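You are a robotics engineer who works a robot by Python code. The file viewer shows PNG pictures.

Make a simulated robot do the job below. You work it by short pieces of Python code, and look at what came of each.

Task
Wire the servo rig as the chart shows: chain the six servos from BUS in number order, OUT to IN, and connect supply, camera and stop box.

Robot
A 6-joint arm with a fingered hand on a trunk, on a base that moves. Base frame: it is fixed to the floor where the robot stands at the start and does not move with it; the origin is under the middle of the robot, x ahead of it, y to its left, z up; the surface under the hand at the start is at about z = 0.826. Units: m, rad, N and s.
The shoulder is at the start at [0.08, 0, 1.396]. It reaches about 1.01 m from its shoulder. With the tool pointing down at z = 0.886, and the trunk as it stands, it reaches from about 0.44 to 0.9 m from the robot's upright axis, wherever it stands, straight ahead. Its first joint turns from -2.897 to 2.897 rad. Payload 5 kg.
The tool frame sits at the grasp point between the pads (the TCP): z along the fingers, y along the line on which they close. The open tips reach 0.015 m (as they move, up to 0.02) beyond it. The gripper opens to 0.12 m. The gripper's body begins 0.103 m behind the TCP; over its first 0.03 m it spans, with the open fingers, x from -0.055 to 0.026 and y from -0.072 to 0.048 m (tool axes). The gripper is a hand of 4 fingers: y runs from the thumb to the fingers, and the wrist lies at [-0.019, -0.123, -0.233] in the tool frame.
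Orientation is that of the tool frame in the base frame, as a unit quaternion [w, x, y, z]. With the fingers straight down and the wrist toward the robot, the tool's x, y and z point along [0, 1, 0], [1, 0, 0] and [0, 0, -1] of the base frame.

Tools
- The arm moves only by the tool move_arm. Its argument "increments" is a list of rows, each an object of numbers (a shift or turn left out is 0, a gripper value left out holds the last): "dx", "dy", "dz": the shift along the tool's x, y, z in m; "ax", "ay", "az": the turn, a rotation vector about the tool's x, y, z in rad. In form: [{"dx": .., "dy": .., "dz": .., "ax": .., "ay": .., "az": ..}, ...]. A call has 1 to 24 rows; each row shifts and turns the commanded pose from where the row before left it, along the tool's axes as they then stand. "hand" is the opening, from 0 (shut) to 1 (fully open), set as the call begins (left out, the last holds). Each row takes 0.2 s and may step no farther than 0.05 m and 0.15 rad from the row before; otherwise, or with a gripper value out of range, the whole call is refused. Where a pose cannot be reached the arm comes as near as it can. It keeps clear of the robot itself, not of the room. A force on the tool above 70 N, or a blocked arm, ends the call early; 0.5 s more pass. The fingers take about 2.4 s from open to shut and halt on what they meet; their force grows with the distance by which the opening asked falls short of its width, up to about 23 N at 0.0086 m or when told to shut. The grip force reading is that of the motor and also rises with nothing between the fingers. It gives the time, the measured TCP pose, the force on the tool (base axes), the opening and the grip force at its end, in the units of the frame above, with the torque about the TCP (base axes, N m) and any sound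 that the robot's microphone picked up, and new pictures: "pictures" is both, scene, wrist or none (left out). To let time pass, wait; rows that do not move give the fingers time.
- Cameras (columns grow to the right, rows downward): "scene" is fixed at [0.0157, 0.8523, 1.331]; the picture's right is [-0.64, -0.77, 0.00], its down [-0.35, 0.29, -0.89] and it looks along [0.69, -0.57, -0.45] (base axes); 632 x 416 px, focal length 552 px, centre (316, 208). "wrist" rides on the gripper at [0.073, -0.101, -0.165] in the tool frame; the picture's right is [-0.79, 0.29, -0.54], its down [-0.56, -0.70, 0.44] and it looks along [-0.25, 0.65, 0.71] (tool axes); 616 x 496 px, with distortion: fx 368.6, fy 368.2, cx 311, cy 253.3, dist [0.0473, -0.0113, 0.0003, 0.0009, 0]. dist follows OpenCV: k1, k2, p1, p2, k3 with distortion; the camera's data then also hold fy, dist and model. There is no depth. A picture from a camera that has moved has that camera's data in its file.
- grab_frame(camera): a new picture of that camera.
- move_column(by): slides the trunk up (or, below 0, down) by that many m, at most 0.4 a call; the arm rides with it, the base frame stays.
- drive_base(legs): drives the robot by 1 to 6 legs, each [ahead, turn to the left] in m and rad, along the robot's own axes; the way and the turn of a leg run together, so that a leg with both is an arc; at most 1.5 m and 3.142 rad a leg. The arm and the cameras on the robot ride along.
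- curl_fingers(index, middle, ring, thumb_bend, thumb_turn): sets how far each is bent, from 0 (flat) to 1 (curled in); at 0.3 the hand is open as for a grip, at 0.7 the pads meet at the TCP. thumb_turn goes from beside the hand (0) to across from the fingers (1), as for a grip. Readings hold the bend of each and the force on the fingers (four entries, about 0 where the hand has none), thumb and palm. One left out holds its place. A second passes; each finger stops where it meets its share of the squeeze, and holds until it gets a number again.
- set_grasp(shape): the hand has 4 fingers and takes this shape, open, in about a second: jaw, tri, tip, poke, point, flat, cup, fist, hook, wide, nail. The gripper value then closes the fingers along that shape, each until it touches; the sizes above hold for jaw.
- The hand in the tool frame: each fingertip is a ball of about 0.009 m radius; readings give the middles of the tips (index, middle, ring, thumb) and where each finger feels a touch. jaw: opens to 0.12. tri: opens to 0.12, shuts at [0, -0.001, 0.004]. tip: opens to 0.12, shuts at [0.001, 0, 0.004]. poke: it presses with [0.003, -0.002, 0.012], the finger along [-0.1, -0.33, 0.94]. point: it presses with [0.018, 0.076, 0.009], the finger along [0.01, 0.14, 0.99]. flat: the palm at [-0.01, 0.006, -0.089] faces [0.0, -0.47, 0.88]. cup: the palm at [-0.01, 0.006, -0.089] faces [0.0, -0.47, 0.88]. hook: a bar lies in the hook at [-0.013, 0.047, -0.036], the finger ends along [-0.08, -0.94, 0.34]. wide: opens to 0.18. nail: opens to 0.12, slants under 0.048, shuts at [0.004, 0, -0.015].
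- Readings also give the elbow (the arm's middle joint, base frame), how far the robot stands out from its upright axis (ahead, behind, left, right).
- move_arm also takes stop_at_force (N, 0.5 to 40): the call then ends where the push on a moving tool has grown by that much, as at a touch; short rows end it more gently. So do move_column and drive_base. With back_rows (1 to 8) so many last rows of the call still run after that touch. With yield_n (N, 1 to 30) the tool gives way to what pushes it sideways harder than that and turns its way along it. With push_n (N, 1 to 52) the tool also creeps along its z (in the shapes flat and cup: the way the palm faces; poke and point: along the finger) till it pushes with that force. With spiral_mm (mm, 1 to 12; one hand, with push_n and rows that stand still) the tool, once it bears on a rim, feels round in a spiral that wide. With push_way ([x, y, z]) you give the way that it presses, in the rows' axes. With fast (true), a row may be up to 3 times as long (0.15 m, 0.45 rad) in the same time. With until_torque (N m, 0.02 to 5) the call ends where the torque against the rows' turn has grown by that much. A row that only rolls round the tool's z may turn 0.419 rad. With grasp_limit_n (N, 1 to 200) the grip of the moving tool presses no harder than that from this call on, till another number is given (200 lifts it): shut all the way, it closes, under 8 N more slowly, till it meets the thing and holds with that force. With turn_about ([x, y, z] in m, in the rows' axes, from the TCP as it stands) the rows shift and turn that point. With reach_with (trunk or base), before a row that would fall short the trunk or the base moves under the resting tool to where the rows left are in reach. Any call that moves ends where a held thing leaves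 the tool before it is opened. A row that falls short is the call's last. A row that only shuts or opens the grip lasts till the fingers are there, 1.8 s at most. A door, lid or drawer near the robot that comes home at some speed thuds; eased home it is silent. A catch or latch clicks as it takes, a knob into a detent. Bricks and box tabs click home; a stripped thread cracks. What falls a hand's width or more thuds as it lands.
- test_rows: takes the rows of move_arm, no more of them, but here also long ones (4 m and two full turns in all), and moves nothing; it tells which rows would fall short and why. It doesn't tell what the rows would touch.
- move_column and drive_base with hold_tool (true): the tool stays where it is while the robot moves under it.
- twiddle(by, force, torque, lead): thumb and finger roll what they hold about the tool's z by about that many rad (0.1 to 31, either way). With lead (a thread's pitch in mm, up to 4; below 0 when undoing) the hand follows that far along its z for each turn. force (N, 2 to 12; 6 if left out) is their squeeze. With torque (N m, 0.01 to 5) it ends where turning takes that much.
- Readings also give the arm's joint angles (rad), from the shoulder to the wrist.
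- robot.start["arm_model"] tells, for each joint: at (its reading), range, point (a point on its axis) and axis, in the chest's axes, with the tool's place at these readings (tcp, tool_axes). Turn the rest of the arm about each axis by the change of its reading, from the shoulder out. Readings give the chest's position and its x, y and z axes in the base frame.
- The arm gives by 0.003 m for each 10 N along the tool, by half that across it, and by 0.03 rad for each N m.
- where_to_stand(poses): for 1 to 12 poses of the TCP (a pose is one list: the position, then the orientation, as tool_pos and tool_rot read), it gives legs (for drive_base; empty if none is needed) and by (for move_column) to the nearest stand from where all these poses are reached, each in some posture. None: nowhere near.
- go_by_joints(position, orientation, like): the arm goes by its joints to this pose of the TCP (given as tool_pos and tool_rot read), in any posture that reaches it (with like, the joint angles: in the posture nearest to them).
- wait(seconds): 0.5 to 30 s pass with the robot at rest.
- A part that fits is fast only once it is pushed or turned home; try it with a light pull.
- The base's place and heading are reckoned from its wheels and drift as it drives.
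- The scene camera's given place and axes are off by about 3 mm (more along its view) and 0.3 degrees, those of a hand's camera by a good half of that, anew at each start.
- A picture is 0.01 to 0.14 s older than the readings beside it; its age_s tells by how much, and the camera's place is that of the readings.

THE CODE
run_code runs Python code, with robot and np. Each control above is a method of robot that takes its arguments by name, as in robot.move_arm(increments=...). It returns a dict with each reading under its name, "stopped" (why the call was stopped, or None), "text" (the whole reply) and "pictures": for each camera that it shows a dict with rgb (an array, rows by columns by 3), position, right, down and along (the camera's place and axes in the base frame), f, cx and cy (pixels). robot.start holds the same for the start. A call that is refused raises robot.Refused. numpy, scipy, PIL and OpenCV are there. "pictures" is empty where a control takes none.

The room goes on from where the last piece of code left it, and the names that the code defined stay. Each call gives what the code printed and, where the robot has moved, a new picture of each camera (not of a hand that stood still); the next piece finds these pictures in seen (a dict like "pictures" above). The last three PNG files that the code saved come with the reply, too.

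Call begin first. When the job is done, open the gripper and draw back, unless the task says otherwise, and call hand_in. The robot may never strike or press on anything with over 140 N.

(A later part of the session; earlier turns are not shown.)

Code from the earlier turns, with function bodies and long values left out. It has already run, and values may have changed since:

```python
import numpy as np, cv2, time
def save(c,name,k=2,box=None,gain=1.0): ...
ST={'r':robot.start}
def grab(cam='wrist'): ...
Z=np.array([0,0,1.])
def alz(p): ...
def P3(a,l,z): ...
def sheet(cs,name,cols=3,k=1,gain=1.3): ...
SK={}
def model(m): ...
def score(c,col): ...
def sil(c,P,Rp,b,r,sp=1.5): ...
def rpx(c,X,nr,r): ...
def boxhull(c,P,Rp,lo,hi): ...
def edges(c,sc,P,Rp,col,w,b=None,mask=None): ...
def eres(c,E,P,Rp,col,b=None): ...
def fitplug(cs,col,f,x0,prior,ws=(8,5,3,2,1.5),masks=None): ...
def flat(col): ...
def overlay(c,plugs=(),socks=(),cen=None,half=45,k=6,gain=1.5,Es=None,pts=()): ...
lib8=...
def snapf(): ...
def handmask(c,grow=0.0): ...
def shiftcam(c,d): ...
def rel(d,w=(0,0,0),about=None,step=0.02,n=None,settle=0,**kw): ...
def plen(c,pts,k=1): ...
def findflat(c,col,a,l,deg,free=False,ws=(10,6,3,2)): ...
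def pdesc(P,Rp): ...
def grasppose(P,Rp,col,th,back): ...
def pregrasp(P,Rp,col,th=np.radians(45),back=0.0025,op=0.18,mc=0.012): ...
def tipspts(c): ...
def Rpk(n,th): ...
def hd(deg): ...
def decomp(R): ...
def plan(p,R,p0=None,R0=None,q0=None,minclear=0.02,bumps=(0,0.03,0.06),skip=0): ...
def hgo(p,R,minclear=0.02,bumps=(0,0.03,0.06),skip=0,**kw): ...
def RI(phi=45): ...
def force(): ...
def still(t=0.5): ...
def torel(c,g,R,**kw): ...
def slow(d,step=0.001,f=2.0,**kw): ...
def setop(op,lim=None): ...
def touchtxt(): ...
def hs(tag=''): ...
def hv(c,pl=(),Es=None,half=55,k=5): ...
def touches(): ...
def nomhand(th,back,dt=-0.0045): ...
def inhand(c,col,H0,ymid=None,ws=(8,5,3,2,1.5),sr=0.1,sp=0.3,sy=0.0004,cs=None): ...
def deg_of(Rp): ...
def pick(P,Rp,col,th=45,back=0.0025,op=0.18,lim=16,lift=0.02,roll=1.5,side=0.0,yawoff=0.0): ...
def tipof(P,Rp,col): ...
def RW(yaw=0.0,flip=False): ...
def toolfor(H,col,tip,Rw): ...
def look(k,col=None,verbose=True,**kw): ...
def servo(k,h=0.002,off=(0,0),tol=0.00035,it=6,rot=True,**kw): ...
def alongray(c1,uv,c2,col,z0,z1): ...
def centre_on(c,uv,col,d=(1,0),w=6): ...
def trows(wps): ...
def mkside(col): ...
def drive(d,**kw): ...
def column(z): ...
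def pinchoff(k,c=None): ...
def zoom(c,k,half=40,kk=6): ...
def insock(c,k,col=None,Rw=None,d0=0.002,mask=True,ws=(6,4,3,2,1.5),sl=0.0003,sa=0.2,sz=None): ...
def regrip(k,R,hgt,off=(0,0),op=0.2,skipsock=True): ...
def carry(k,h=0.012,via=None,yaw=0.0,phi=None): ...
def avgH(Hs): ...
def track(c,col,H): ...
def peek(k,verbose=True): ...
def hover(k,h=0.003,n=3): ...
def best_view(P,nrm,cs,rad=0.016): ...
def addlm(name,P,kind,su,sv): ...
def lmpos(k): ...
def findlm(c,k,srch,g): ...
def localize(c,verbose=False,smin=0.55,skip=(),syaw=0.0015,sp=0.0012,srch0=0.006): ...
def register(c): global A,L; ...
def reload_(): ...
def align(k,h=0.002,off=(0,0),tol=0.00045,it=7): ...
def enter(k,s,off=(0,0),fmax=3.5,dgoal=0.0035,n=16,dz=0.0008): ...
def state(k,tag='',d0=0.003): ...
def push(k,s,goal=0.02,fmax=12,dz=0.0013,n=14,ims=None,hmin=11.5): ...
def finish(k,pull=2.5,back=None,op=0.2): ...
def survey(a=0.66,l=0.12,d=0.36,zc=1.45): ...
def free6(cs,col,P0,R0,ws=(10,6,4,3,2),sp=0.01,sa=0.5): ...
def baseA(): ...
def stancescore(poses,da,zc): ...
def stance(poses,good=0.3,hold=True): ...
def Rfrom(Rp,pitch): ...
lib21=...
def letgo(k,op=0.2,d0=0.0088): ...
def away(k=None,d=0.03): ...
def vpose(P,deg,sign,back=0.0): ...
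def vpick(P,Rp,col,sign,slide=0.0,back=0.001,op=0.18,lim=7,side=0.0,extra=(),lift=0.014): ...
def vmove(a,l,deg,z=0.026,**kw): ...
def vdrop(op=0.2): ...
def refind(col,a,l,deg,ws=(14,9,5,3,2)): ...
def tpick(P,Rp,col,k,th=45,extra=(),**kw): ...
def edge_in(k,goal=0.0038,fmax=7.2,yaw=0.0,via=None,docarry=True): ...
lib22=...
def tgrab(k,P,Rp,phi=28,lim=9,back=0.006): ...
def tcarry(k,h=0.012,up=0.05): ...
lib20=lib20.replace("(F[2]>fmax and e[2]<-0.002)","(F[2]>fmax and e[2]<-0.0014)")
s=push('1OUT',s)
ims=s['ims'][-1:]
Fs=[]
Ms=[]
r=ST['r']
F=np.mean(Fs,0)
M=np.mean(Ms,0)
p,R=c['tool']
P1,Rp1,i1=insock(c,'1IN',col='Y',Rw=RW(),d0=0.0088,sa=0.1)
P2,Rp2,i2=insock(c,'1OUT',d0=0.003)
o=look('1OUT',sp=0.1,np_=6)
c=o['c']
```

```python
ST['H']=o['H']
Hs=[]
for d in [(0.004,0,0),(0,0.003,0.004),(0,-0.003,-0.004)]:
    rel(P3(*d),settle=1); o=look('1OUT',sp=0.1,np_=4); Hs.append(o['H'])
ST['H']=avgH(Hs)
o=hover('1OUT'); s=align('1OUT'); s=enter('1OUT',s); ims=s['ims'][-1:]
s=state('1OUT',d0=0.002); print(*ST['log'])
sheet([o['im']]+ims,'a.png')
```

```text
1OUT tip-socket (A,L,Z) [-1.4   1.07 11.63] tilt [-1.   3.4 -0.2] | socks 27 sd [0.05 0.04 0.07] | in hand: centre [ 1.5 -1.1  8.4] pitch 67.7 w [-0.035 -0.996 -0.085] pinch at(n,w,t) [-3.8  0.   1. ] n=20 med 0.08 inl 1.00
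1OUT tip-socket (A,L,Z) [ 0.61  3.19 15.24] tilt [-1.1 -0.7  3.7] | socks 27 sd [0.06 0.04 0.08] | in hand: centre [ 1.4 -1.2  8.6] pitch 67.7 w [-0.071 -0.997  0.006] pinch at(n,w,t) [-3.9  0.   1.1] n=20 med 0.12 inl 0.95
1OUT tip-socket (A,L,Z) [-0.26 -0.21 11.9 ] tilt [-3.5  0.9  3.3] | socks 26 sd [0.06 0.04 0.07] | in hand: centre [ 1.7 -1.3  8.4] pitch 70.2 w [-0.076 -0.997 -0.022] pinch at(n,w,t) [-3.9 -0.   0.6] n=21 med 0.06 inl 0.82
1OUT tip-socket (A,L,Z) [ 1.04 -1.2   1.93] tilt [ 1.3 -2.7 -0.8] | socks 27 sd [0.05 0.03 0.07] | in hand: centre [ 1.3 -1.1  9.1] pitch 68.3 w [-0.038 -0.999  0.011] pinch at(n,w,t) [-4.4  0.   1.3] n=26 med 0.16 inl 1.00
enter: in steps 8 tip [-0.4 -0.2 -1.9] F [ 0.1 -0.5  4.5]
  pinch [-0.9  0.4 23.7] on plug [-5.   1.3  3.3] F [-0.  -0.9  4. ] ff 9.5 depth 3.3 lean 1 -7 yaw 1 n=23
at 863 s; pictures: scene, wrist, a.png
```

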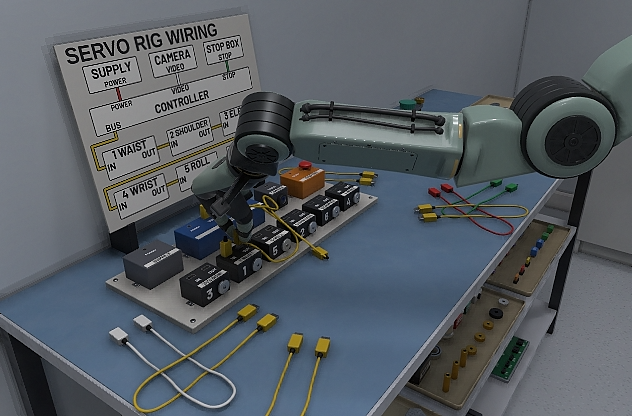

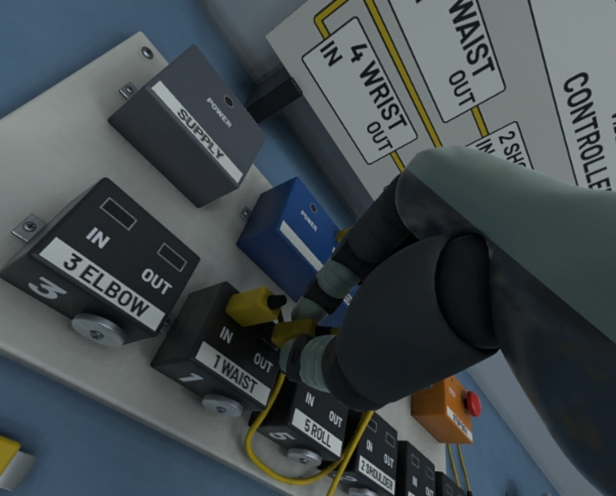

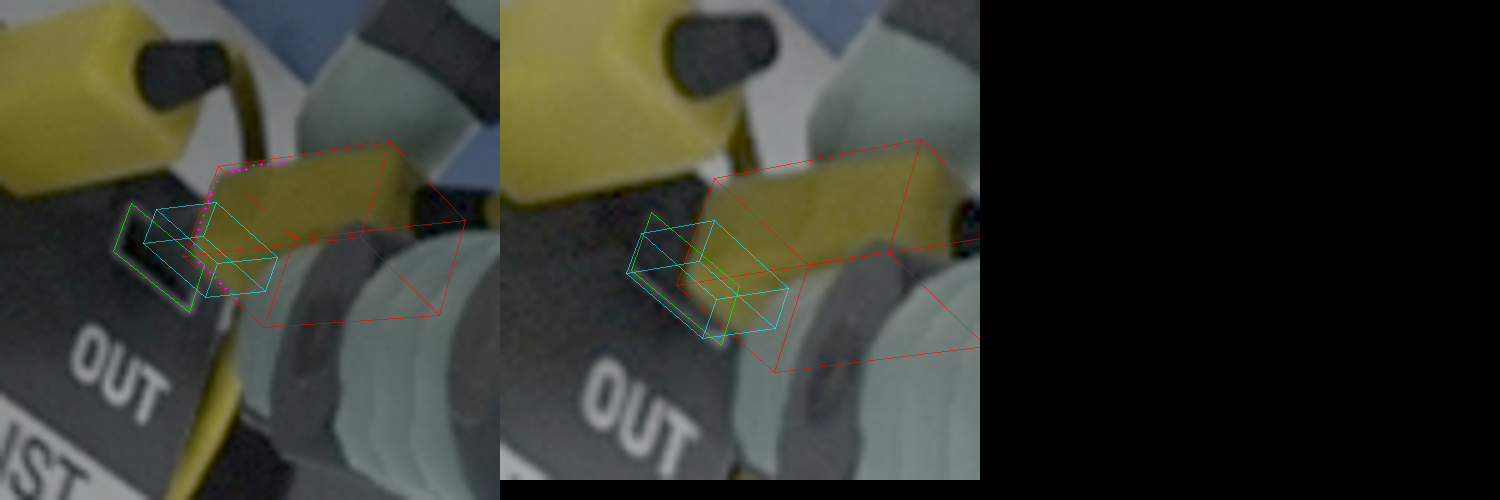

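```python
ST['heard']=[]; setop(0,11)
for da,dl in [(0,0),(0,0),(0,1.5),(0,1.5),(0,1.5),(0,-2),(0,-2),(0,-2),(0,-2),(0,2),(0,1.5),(1.5,0),(1.5,0),(-2,0),(-2,0),(-2,0),(3,0)]:
    dz=float(np.clip((s['F'][2]-8.0)*0.0004,-0.0013,0.001))
    rel(P3(da/1000,dl/1000,dz),n=2,settle=1); s=state('1OUT',d0=s['x'][0]); print((da,dl),*ST['log'])
    if ST['heard'] or s['e'][2]<21: break
s['im'].save('a.png')
```

```text
(0, 0)   pinch [-0.5  0.1 23.5] on plug [-4.6  1.1  2.2] F [-0.4 -1.3  5.3] ff 12.5 depth 3.1 lean 1 -5 yaw 1 n=23
(0, 0)   pinch [-0.2  0.  23.3] on plug [-4.3  1.5  2.4] F [-0.5 -1.7  6.8] ff 12.6 depth 3.0 lean 3 -6 yaw 2 n=24
(0, 1.5)   pinch [ 0.3  1.1 23.3] on plug [-4.2  1.5  2.8] F [-0.3 -1.8  6.5] ff 12.4 depth 3.1 lean 4 -4 yaw 0 n=20
(0, 1.5)   pinch [ 0.3  3.  23.4] on plug [-4.3  2.6  3.6] F [-0.  -2.2  9. ] ff 11.0 depth 3.1 lean 7 -1 yaw -0 n=19
(0, 1.5)   pinch [ 0.1  3.5 23.7] on plug [-4.9  2.9  3.6] F [ 0.2 -2.9  8.5] ff 11.3 depth 3.4 lean 7 -0 yaw -2 n=19
(0, -2)   pinch [-0.2  2.6 23.6] on plug [-4.9  2.6  3.2] F [-0.4 -2.2  8.5] ff 11.4 depth 3.5 lean 6 -2 yaw -1 n=20
(0, -2)   pinch [ 0.3  0.5 23.3] on plug [-4.6  2.2  2.8] F [-0.7 -1.5  8. ] ff 11.5 depth 3.5 lean 6 -7 yaw -1 n=22
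(0, -2)   pinch [ 0.3 -0.7 23.2] on plug [-4.2  1.3  2.1] F [ 0.  -1.4  6.6] ff 12.4 depth 3.2 lean 4 -7 yaw -0 n=21
(0, -2)   pinch [ 0.4 -2.1 22.9] on plug [-3.6  0.8  1.4] F [-0.1  0.1  6.6] ff 12.9 depth 3.0 lean 2 -9 yaw 1 n=25
(0, 2)   pinch [ 0.5 -1.7 22.9] on plug [-3.6  0.9  1.7] F [-0.3 -0.7  6.7] ff 12.6 depth 3.1 lean 3 -8 yaw 2 n=26
(0, 1.5)   pinch [ 0.7  0.2 23.1] on plug [-3.7  1.3  2.7] F [-0.6 -2.   9.1] ff 12.3 depth 3.1 lean 5 -5 yaw -1 n=22
(1.5, 0)   pinch [ 1.5 -0.1 23.1] on plug [-3.9  1.6  3.1] F [-1.5 -1.6  6.8] ff 11.7 depth 3.3 lean 8 -7 yaw -1 n=21
(1.5, 0)   pinch [ 2.7 -0.1 22.8] on plug [-3.7  1.2  3. ] F [-2.4 -1.4  8.7] ff 11.6 depth 3.1 lean 10 -7 yaw -1 n=22
(-2, 0)   pinch [ 1.4  0.1 23. ] on plug [-3.8  1.2  2.7] F [-0.9 -1.5  7.3] ff 12.3 depth 3.0 lean 6 -5 yaw -1 n=22
(-2, 0)   pinch [ 0.1  0.  23. ] on plug [-3.9  1.4  2.7] F [-0.2 -1.9  8.4] ff 12.7 depth 3.2 lean 4 -6 yaw -0 n=22
(-2, 0)   pinch [-1.3  0.5 23.1] on plug [-4.4  1.5  2.8] F [ 0.9 -2.2  8.8] ff 13.3 depth 3.4 lean 1 -5 yaw -0 n=21
(3, 0)   pinch [ 0.3  0.6 23.1] on plug [-3.9  1.   2.3] F [-1.9 -2.7  9.1] ff 11.8 depth 3.0 lean 3 -4 yaw -1 n=22
at 890 s; pictures: scene, wrist, a.png
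```

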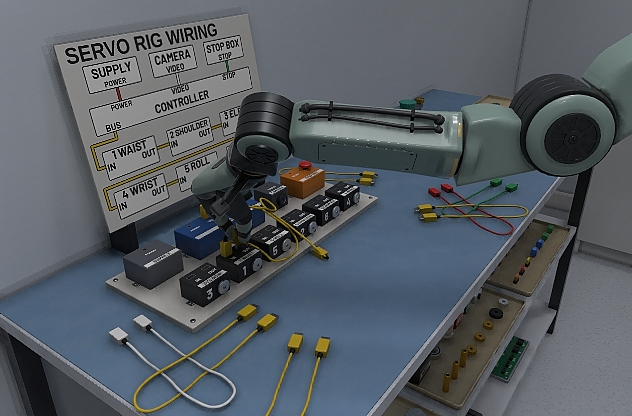

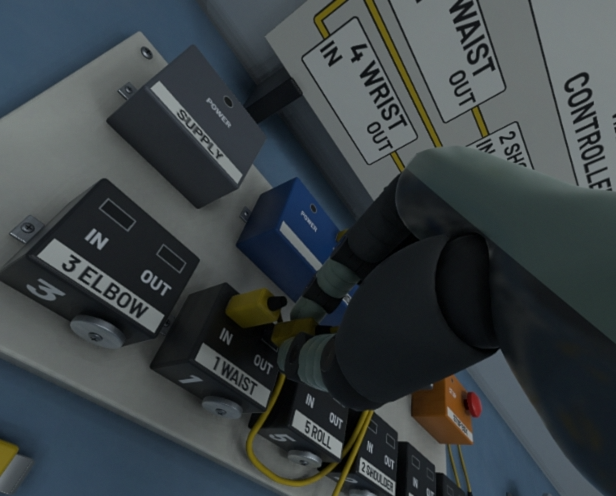

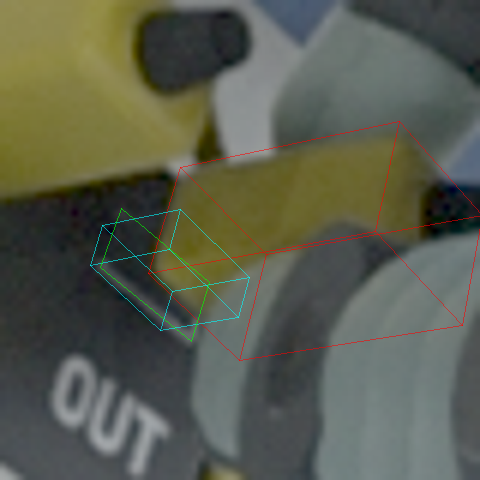

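```python
lib8=lib8.replace("""    for tip,r,dr in((t[0],0.0088,np.array([0.1,0.42,-0.9])),(t[3],0.0098,np.array([0.1,-0.36,-0.93]))):""","""    if grow>0 and ST.get('centred'): m[285:345,295:330]=0
    for tip,r,dr in((t[0],0.0088,np.array([0.1,0.42,-0.9])),(t[3],0.0098,np.array([0.1,-0.36,-0.93])))[1 if grow>0 and ST.get('centred') else 0:]:""")
reload_(); ST['centred']=True
c,li=localize(snapf(),skip=('1OUT',)); P2,Rp2,i2=insock(c,'1OUT',d0=0.003); print(i2['txt'])
m=c['tool'][0]+c['tool'][1]@np.mean(ST['tch'][-8:],axis=(0,1)); print((Rp2.T@(m-P2)*1000).round(1))
sheet([overlay(c,[(P2,Rp2,'Ys')],['1OUT'],cen=(292,335),half=32,k=13,gain=2.4,Es=i2['Es'][0]),overlay(c,[],[],cen=(292,335),half=32,k=13,gain=2.4)],'a.png',cols=2)
```

```text
depth 3.4 off [0.3 0.2] top leans (A,L) 3.4 -5.9 yaw -0.7 sd [1.5 1.2 2.3] n=40 med 0.11
[-4.2  1.3  3.1]
at 890 s; pictures: a.png
```

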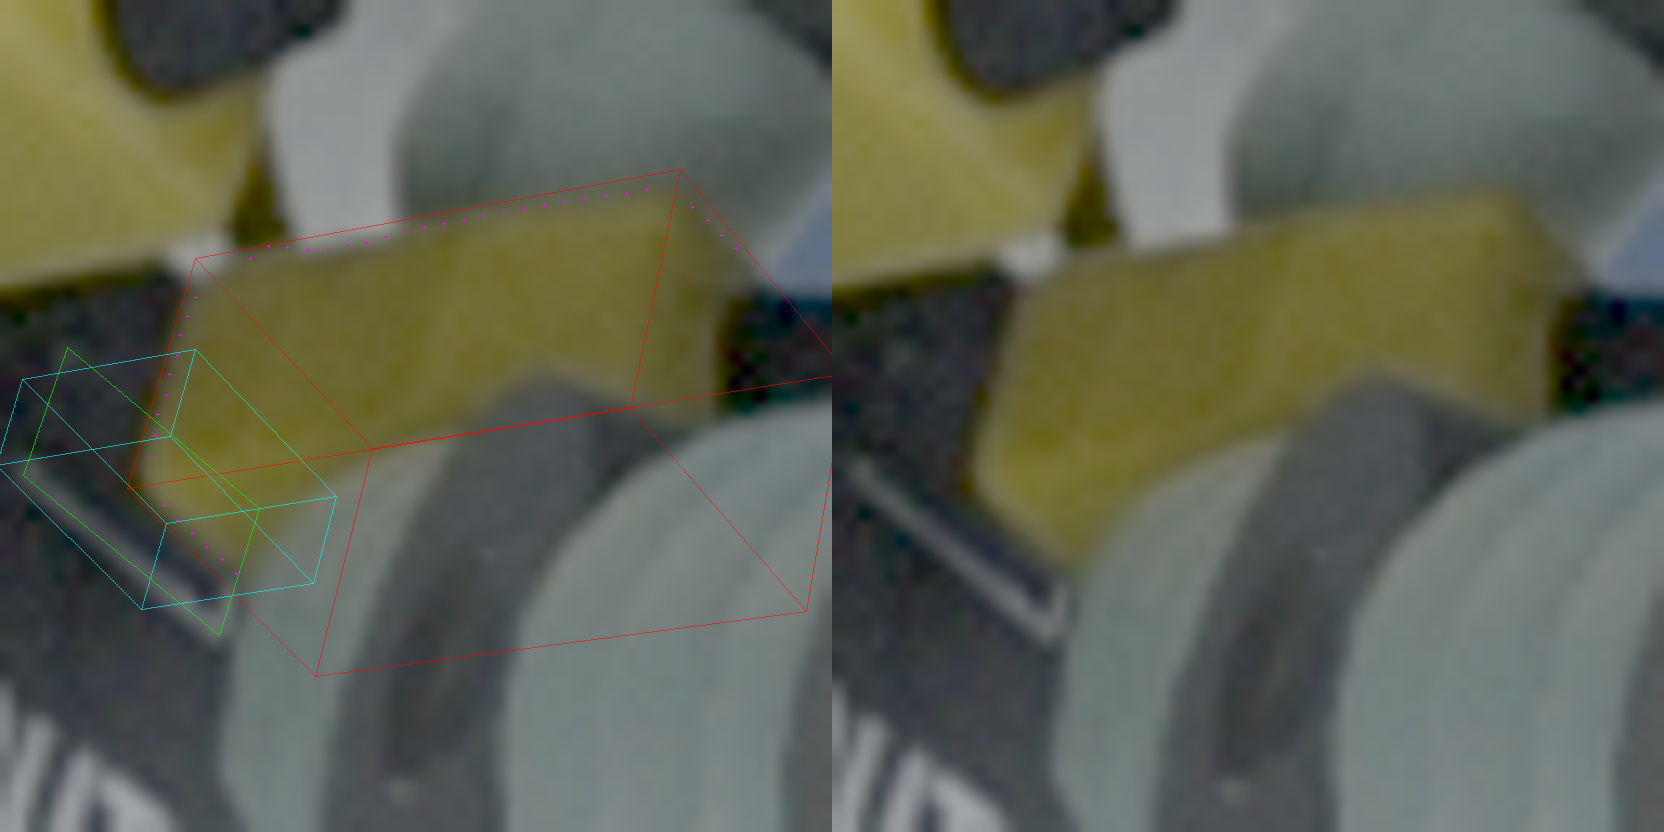

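```python
setop(0,9); rel(0.005*Z,step=0.002); unload(); rel(0.010*Z,step=0.003)
Hs=[]
for d in [(0,0,0),(0,0.003,0.004),(0,-0.003,-0.004)]:
    rel(P3(*d),settle=1); o=look('1OUT',sp=0.15,np_=5); Hs.append(o['H'])
ST['H']=avgH(Hs)
c=o['c']; sheet([overlay(c,[(o['P'],o['Rp'],'Ys')],['1OUT'],cen=(285,335),half=40,k=10,gain=2.2,Es=o['info']['Es'][0])],'a.png',cols=1)
```

```text
1OUT tip-socket (A,L,Z) [-0.13  0.28  8.15] tilt [ 4.2 -0.1 -2.1] | socks 28 sd [0.05 0.03 0.07] | in hand: centre [ 1.1 -1.1  8.4] pitch 65.6 w [-0.033 -0.999 -0.041] pinch at(n,w,t) [-3.4  0.   1.8] n=39 med 0.09 inl 1.00
1OUT tip-socket (A,L,Z) [-0.37  3.02 12.15] tilt [ 3.6 -0.5 -1.2] | socks 28 sd [0.05 0.04 0.08] | in hand: centre [ 1.1 -1.   8.4] pitch 66.1 w [-0.044 -0.999 -0.028] pinch at(n,w,t) [-3.4  0.   1.7] n=38 med 0.09 inl 1.00
1OUT tip-socket (A,L,Z) [-0.19  0.41  8.42] tilt [ 4.1  0.2 -1.8] | socks 28 sd [0.05 0.04 0.07] | in hand: centre [ 1.1 -1.1  8.3] pitch 65.7 w [-0.039 -0.998 -0.044] pinch at(n,w,t) [-3.4  0.   1.5] n=39 med 0.15 inl 0.97
at 900 s; pictures: scene, wrist, a.png
```

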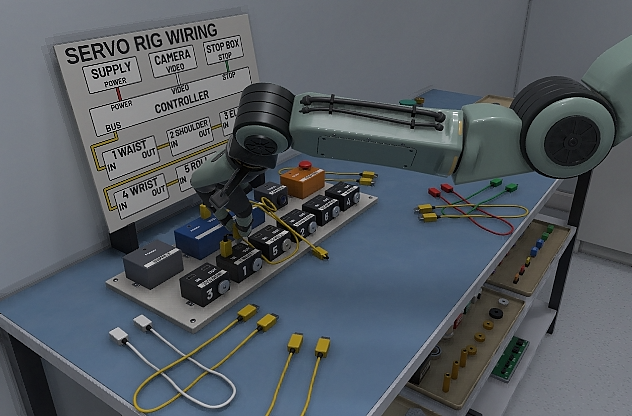

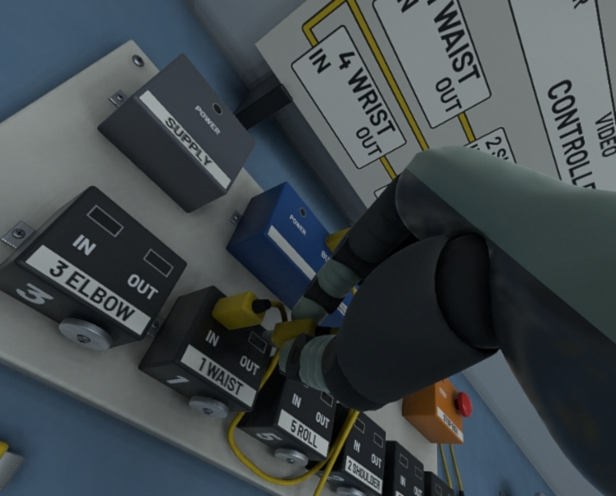

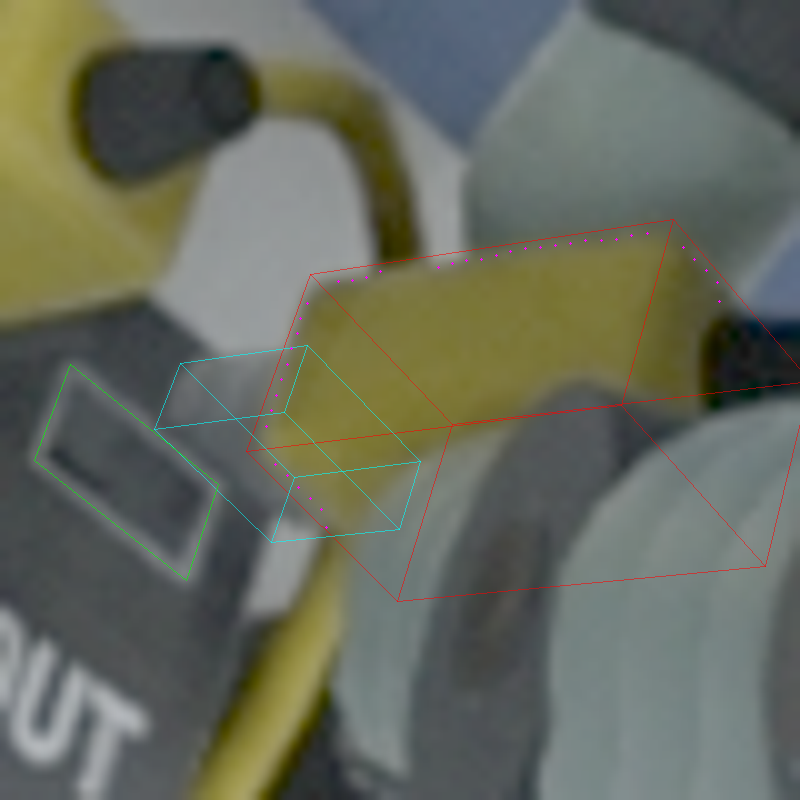

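```python
import inspect
import ast
def alldefs():
    D={}
    names=['lib']+['lib%d'%i for i in range(2,60) if 'lib%d'%i in globals()]
    for ln in names:
        src=globals()[ln]
        try: t=ast.parse(src)
        except Exception as e:
            print(ln,'parse',e); continue
        for n in t.body:
            if isinstance(n,ast.FunctionDef):
                D[n.name]=(ln,ast.get_source_segment(src,n))
    return D
DD=alldefs()
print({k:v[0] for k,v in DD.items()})
def show(*ns):
    DD=alldefs()
    for n in ns:
        print('#',DD[n][0]); print(DD[n][1])
show('hover','align','enter','state','push','letgo','away','edge_in','regrip','unload')
```

```text
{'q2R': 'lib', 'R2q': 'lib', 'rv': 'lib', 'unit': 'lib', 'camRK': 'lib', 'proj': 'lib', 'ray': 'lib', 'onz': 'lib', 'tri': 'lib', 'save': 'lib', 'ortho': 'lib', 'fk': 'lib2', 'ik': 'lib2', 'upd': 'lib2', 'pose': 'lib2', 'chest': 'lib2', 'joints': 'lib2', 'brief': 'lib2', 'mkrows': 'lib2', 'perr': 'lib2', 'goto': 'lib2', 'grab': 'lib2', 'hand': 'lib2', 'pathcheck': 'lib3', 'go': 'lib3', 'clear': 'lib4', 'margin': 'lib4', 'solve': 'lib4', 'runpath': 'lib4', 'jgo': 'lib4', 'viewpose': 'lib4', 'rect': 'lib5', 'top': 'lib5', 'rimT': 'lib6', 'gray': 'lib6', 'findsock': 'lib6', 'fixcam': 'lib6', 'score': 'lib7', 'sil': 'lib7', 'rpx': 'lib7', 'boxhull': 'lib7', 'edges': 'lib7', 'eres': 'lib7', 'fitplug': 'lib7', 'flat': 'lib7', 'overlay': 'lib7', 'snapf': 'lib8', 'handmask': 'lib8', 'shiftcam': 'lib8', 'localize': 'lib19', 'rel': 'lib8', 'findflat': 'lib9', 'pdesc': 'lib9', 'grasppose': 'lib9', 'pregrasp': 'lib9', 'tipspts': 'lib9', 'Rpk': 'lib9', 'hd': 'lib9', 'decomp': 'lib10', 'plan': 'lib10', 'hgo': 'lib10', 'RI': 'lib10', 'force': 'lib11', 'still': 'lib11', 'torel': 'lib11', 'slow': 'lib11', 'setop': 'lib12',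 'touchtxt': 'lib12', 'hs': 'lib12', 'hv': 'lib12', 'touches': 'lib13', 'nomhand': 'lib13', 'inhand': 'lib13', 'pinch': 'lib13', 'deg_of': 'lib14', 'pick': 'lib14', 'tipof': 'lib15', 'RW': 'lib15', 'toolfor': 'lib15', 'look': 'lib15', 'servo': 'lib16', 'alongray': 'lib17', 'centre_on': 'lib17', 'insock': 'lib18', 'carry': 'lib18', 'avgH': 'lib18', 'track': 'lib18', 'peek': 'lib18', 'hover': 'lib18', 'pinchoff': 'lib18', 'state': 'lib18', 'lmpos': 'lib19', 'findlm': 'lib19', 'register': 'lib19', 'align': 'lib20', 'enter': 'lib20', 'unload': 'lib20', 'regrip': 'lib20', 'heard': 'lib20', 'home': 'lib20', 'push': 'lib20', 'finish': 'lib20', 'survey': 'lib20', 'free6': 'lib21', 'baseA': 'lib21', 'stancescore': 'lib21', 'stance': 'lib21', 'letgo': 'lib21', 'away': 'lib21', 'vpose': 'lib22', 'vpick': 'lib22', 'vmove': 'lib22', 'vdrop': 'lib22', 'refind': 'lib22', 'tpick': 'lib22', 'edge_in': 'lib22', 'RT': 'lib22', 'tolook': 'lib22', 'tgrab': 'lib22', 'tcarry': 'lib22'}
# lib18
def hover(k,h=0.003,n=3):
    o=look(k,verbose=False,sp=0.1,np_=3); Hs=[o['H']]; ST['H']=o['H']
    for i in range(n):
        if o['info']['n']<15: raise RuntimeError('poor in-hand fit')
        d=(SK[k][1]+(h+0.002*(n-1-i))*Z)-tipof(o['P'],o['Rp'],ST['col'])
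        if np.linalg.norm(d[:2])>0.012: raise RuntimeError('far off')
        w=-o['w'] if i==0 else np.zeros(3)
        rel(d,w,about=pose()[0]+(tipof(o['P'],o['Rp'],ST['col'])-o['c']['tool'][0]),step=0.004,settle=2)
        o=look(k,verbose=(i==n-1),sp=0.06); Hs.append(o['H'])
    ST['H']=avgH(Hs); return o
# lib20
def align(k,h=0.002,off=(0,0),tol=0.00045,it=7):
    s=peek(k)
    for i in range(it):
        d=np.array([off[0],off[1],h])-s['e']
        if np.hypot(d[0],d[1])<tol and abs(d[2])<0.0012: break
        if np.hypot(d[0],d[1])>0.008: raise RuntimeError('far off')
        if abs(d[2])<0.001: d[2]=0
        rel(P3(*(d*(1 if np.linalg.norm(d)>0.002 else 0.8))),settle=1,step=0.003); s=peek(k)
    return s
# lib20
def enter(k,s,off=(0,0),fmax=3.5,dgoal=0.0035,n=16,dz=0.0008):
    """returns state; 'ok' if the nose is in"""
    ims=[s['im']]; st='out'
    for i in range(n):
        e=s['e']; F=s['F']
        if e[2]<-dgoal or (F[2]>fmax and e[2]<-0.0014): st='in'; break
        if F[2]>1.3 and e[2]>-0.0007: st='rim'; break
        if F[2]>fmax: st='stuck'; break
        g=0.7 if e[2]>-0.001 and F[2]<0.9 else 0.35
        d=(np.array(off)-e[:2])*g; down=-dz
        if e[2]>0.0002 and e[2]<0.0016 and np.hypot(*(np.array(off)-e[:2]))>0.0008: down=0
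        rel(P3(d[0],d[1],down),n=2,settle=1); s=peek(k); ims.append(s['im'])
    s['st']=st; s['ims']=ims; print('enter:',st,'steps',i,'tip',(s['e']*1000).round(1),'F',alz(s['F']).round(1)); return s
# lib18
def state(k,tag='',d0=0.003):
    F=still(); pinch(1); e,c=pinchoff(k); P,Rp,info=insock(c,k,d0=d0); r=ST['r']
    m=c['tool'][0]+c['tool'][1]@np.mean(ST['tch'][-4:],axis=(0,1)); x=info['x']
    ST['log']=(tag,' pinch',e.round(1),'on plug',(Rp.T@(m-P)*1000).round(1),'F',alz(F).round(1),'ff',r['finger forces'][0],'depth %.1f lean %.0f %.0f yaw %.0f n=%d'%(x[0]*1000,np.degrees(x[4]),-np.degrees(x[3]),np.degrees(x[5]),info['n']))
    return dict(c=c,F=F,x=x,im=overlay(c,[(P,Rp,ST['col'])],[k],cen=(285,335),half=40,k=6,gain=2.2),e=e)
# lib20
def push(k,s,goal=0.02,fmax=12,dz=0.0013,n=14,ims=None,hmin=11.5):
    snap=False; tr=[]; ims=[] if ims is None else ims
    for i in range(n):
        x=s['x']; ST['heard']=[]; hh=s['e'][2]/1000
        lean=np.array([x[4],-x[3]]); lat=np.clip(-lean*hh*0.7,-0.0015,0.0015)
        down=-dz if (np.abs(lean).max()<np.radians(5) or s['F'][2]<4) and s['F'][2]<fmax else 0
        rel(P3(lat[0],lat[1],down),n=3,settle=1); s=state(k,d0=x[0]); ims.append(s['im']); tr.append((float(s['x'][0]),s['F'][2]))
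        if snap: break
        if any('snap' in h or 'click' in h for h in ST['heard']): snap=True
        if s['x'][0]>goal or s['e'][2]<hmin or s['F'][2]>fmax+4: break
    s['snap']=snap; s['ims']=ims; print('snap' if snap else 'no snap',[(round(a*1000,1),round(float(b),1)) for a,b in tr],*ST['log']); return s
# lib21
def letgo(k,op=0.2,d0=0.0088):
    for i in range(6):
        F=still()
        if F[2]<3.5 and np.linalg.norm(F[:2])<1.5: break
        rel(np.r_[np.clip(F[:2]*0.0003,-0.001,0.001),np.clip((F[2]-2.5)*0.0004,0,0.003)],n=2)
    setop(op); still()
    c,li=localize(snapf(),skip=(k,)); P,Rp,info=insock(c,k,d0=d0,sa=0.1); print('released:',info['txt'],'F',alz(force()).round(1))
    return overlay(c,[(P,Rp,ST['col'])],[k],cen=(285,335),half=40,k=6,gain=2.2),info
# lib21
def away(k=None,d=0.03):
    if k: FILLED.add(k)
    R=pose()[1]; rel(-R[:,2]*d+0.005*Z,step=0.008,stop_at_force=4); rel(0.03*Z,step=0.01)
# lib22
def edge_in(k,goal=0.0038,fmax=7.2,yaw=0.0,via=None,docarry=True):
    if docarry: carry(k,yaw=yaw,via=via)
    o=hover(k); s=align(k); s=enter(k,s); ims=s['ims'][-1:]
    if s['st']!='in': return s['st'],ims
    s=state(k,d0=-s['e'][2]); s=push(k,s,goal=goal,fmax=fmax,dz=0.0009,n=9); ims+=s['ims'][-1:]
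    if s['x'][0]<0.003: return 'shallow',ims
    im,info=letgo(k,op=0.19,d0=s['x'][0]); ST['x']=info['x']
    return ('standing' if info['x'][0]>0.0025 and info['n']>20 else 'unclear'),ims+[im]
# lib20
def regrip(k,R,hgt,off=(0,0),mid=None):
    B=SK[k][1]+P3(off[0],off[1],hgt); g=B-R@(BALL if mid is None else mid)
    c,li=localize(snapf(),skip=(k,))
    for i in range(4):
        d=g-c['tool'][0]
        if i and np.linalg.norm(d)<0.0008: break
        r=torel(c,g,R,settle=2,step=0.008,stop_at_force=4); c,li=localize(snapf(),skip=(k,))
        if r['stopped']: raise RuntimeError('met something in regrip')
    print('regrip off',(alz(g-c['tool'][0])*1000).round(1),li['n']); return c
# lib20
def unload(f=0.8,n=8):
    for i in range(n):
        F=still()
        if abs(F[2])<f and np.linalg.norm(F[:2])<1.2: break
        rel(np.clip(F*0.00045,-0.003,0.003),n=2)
at 900 s; pictures: none, as the robot has not moved
```

```python
show('tolook','tgrab','tcarry','tpick','pick','pinch','look','peek','inhand','insock','carry','vpick','vmove','vdrop','refind')
```

```text
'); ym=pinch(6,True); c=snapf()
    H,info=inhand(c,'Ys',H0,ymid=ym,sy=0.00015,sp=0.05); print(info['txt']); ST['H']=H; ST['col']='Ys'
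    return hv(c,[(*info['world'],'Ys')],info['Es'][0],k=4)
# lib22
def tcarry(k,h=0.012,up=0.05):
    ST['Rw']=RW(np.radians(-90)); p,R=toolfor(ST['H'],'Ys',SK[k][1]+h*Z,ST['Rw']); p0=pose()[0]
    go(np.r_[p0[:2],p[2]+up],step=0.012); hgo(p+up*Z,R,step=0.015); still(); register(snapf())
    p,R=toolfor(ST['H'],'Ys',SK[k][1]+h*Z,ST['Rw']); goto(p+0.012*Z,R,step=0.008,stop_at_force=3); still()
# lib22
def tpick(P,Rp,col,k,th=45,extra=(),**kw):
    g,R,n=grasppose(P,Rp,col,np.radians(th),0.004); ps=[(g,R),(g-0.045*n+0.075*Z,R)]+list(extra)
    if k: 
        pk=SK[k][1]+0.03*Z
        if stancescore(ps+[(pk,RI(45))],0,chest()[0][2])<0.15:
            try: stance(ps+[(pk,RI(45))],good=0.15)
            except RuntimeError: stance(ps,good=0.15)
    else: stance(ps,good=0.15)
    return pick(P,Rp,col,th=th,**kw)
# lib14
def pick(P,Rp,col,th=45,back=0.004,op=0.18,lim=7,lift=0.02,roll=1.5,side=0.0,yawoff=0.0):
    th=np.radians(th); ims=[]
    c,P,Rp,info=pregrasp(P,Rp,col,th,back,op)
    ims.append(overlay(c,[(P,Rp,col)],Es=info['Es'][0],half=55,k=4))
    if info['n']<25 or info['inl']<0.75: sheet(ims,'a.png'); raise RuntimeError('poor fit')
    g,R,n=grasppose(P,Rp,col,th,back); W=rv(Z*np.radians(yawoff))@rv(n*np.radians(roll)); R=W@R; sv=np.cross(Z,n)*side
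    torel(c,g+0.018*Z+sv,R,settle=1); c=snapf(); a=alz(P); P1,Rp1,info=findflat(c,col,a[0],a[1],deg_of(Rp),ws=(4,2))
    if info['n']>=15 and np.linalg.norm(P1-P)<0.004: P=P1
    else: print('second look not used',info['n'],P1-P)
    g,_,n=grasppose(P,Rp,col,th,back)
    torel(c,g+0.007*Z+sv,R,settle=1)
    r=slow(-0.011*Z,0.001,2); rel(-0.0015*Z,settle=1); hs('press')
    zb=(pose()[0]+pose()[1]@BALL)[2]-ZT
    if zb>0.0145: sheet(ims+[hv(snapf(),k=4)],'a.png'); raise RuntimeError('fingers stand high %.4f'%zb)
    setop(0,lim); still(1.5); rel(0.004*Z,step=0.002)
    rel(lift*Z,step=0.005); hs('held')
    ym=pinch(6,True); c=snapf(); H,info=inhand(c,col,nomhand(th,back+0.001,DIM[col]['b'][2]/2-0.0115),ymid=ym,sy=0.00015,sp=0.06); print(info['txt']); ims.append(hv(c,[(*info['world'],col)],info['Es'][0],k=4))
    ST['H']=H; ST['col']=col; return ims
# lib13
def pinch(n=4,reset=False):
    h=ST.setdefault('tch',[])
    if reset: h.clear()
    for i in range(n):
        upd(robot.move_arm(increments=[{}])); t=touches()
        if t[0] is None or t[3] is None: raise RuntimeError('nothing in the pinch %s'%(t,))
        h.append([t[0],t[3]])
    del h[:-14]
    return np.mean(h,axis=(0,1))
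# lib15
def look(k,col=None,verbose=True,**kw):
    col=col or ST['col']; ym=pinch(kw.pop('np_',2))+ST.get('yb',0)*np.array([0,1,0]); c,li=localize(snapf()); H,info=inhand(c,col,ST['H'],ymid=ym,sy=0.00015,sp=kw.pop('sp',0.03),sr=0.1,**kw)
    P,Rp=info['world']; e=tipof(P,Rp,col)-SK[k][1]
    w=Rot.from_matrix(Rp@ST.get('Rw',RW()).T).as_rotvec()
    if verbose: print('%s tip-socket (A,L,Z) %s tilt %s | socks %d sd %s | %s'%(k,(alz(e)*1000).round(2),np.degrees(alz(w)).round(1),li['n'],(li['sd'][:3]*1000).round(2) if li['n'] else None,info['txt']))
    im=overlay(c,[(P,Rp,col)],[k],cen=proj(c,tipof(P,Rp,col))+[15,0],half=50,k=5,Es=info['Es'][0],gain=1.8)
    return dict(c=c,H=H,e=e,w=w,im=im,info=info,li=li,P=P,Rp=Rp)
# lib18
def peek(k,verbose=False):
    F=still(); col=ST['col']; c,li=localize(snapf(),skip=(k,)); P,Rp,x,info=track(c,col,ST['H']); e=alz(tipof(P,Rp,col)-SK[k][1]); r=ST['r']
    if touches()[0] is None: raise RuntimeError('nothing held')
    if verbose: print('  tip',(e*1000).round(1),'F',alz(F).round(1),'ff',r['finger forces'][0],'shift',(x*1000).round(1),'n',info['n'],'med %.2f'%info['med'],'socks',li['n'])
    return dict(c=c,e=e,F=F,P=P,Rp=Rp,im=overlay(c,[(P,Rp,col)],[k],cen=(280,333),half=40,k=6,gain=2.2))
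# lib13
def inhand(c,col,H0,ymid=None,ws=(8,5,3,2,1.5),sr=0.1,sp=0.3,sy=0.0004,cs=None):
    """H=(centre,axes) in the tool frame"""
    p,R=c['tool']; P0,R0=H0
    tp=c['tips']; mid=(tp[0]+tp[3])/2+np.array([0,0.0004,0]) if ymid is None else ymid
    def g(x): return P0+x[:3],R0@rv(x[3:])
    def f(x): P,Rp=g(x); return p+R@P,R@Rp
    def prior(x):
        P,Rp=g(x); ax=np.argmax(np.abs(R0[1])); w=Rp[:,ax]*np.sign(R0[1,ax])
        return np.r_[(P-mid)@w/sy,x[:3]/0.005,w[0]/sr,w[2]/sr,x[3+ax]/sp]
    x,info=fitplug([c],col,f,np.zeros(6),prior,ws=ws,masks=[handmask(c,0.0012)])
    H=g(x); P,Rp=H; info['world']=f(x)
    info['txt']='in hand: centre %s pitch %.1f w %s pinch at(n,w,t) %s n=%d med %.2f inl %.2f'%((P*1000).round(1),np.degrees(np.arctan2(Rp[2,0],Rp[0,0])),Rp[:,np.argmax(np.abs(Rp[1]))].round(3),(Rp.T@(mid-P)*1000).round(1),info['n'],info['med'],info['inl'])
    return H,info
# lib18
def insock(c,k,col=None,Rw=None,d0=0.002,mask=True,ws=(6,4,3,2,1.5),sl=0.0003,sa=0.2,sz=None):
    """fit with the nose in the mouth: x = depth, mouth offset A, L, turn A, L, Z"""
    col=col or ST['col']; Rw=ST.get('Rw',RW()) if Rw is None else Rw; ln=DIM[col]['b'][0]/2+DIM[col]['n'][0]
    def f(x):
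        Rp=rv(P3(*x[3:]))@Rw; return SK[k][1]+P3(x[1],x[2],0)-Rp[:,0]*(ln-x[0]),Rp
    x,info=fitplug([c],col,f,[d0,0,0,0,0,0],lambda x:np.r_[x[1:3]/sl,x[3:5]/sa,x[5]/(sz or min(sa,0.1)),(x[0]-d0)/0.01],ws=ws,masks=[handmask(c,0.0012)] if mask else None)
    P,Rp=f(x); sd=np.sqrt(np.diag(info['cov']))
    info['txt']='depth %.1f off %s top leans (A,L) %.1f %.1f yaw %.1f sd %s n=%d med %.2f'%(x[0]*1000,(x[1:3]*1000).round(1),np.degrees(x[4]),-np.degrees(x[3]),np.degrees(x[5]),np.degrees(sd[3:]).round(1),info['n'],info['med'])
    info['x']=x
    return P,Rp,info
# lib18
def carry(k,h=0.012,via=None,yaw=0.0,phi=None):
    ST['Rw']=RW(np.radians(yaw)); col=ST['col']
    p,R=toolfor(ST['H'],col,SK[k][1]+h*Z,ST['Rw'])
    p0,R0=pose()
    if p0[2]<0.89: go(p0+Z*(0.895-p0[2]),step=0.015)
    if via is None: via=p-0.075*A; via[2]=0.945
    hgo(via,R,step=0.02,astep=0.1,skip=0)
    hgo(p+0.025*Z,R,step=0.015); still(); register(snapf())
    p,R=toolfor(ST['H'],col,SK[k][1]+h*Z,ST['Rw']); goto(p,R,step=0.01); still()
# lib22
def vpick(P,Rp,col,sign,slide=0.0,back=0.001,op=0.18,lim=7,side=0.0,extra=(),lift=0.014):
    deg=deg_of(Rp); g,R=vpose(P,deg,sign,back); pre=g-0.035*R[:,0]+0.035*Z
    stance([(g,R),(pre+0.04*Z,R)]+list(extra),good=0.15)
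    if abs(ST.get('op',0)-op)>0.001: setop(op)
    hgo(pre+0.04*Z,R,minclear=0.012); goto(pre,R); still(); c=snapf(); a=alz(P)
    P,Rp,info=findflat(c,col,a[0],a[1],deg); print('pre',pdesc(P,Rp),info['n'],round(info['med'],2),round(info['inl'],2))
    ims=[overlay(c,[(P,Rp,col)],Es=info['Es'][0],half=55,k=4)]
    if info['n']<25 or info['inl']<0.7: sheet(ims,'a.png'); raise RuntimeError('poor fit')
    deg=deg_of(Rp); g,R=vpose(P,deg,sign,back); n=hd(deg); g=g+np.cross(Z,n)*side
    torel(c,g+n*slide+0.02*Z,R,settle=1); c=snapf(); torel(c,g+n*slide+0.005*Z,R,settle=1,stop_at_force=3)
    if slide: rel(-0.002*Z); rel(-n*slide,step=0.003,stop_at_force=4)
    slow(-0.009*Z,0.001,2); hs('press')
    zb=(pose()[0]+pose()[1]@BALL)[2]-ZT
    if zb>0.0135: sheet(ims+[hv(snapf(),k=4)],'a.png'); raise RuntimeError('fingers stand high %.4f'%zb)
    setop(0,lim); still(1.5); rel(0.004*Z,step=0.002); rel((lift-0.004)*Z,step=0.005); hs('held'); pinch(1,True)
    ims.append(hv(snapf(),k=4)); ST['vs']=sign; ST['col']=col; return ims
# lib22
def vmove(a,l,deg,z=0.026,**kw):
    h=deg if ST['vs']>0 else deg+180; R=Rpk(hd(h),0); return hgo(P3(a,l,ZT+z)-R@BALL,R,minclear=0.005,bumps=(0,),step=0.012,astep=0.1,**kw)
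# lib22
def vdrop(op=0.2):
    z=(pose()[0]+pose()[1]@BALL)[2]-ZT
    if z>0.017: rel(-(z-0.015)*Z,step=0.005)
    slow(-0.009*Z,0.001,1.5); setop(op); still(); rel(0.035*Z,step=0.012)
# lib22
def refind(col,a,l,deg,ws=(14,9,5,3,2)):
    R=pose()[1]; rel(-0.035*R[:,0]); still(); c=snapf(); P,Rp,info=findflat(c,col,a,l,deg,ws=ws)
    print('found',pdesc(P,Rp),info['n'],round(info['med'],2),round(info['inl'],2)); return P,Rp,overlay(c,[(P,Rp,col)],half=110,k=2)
at 900 s; pictures: none, as the robot has not moved
```

```python
k='1OUT'
o=hover(k); s=align(k,off=(0,-0.0005)); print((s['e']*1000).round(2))
sheet([o['im'],s['im']],'a.png')
show('tolook','tgrab','RT','RW','toolfor','sheet')
```

```text
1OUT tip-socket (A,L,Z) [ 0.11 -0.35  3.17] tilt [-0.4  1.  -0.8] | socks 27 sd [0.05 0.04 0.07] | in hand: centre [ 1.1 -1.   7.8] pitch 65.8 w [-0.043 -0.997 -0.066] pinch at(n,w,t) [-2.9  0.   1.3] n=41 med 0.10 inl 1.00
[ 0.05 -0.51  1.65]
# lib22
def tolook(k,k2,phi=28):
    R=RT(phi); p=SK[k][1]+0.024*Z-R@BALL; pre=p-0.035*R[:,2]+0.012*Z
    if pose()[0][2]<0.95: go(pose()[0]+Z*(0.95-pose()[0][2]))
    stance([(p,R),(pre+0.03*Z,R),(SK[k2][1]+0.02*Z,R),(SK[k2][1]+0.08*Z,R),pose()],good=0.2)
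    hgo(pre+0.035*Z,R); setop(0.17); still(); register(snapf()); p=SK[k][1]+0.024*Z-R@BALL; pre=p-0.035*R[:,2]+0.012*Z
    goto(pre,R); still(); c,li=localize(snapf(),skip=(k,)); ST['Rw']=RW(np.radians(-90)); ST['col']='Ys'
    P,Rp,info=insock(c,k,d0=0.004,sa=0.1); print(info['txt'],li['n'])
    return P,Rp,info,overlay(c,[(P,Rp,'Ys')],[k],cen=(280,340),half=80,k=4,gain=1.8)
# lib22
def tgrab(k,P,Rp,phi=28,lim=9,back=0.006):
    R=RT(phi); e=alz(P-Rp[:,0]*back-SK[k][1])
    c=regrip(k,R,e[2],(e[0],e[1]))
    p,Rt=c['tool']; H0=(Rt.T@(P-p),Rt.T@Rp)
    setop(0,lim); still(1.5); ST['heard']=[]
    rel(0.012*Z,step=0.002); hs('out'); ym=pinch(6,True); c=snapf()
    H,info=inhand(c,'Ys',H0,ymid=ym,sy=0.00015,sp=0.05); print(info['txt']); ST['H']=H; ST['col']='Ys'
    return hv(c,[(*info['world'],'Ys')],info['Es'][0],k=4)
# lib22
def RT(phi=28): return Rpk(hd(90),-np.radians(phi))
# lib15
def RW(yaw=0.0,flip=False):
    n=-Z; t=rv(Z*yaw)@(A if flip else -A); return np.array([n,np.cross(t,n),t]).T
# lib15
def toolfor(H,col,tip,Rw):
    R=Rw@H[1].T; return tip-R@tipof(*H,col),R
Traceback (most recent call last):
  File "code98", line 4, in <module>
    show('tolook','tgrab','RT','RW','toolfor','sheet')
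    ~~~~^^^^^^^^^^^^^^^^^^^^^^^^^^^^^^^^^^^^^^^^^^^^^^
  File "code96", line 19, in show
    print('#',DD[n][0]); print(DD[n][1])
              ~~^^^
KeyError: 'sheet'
at 908 s; pictures: scene, wrist, a.png
```

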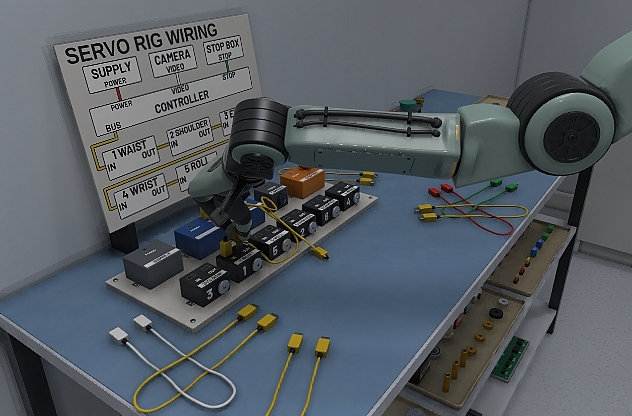

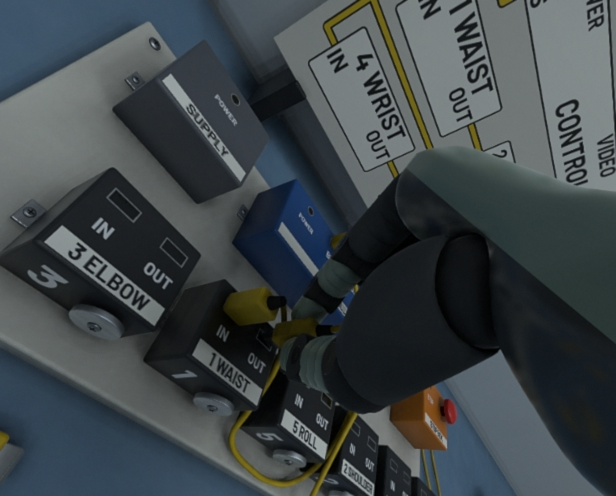

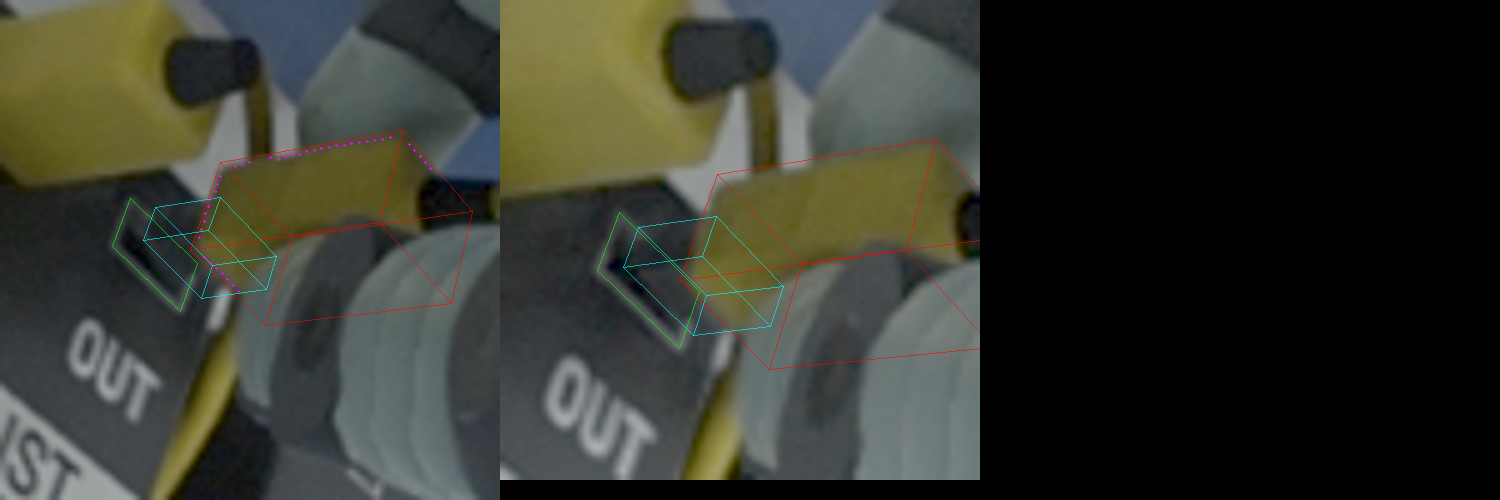

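```python
s=enter(k,s,off=(0,-0.0005)); ims=s['ims'][-3:]
if s['st']=='in':
    s=state(k,d0=-s['e'][2]); print(*ST['log']); ims.append(s['im'])
sheet(ims,'a.png')
```

```text
enter: in steps 7 tip [ 0.8 -0.5 -1.9] F [-0.3 -0.4  3.7]
  pinch [ 0.7  1.  23. ] on plug [-2.9  0.3  1.7] F [ 0.2 -0.4  3.2] ff 10.0 depth 2.0 lean 2 -2 yaw 1 n=40
at 918 s; pictures: scene, wrist, a.png
```

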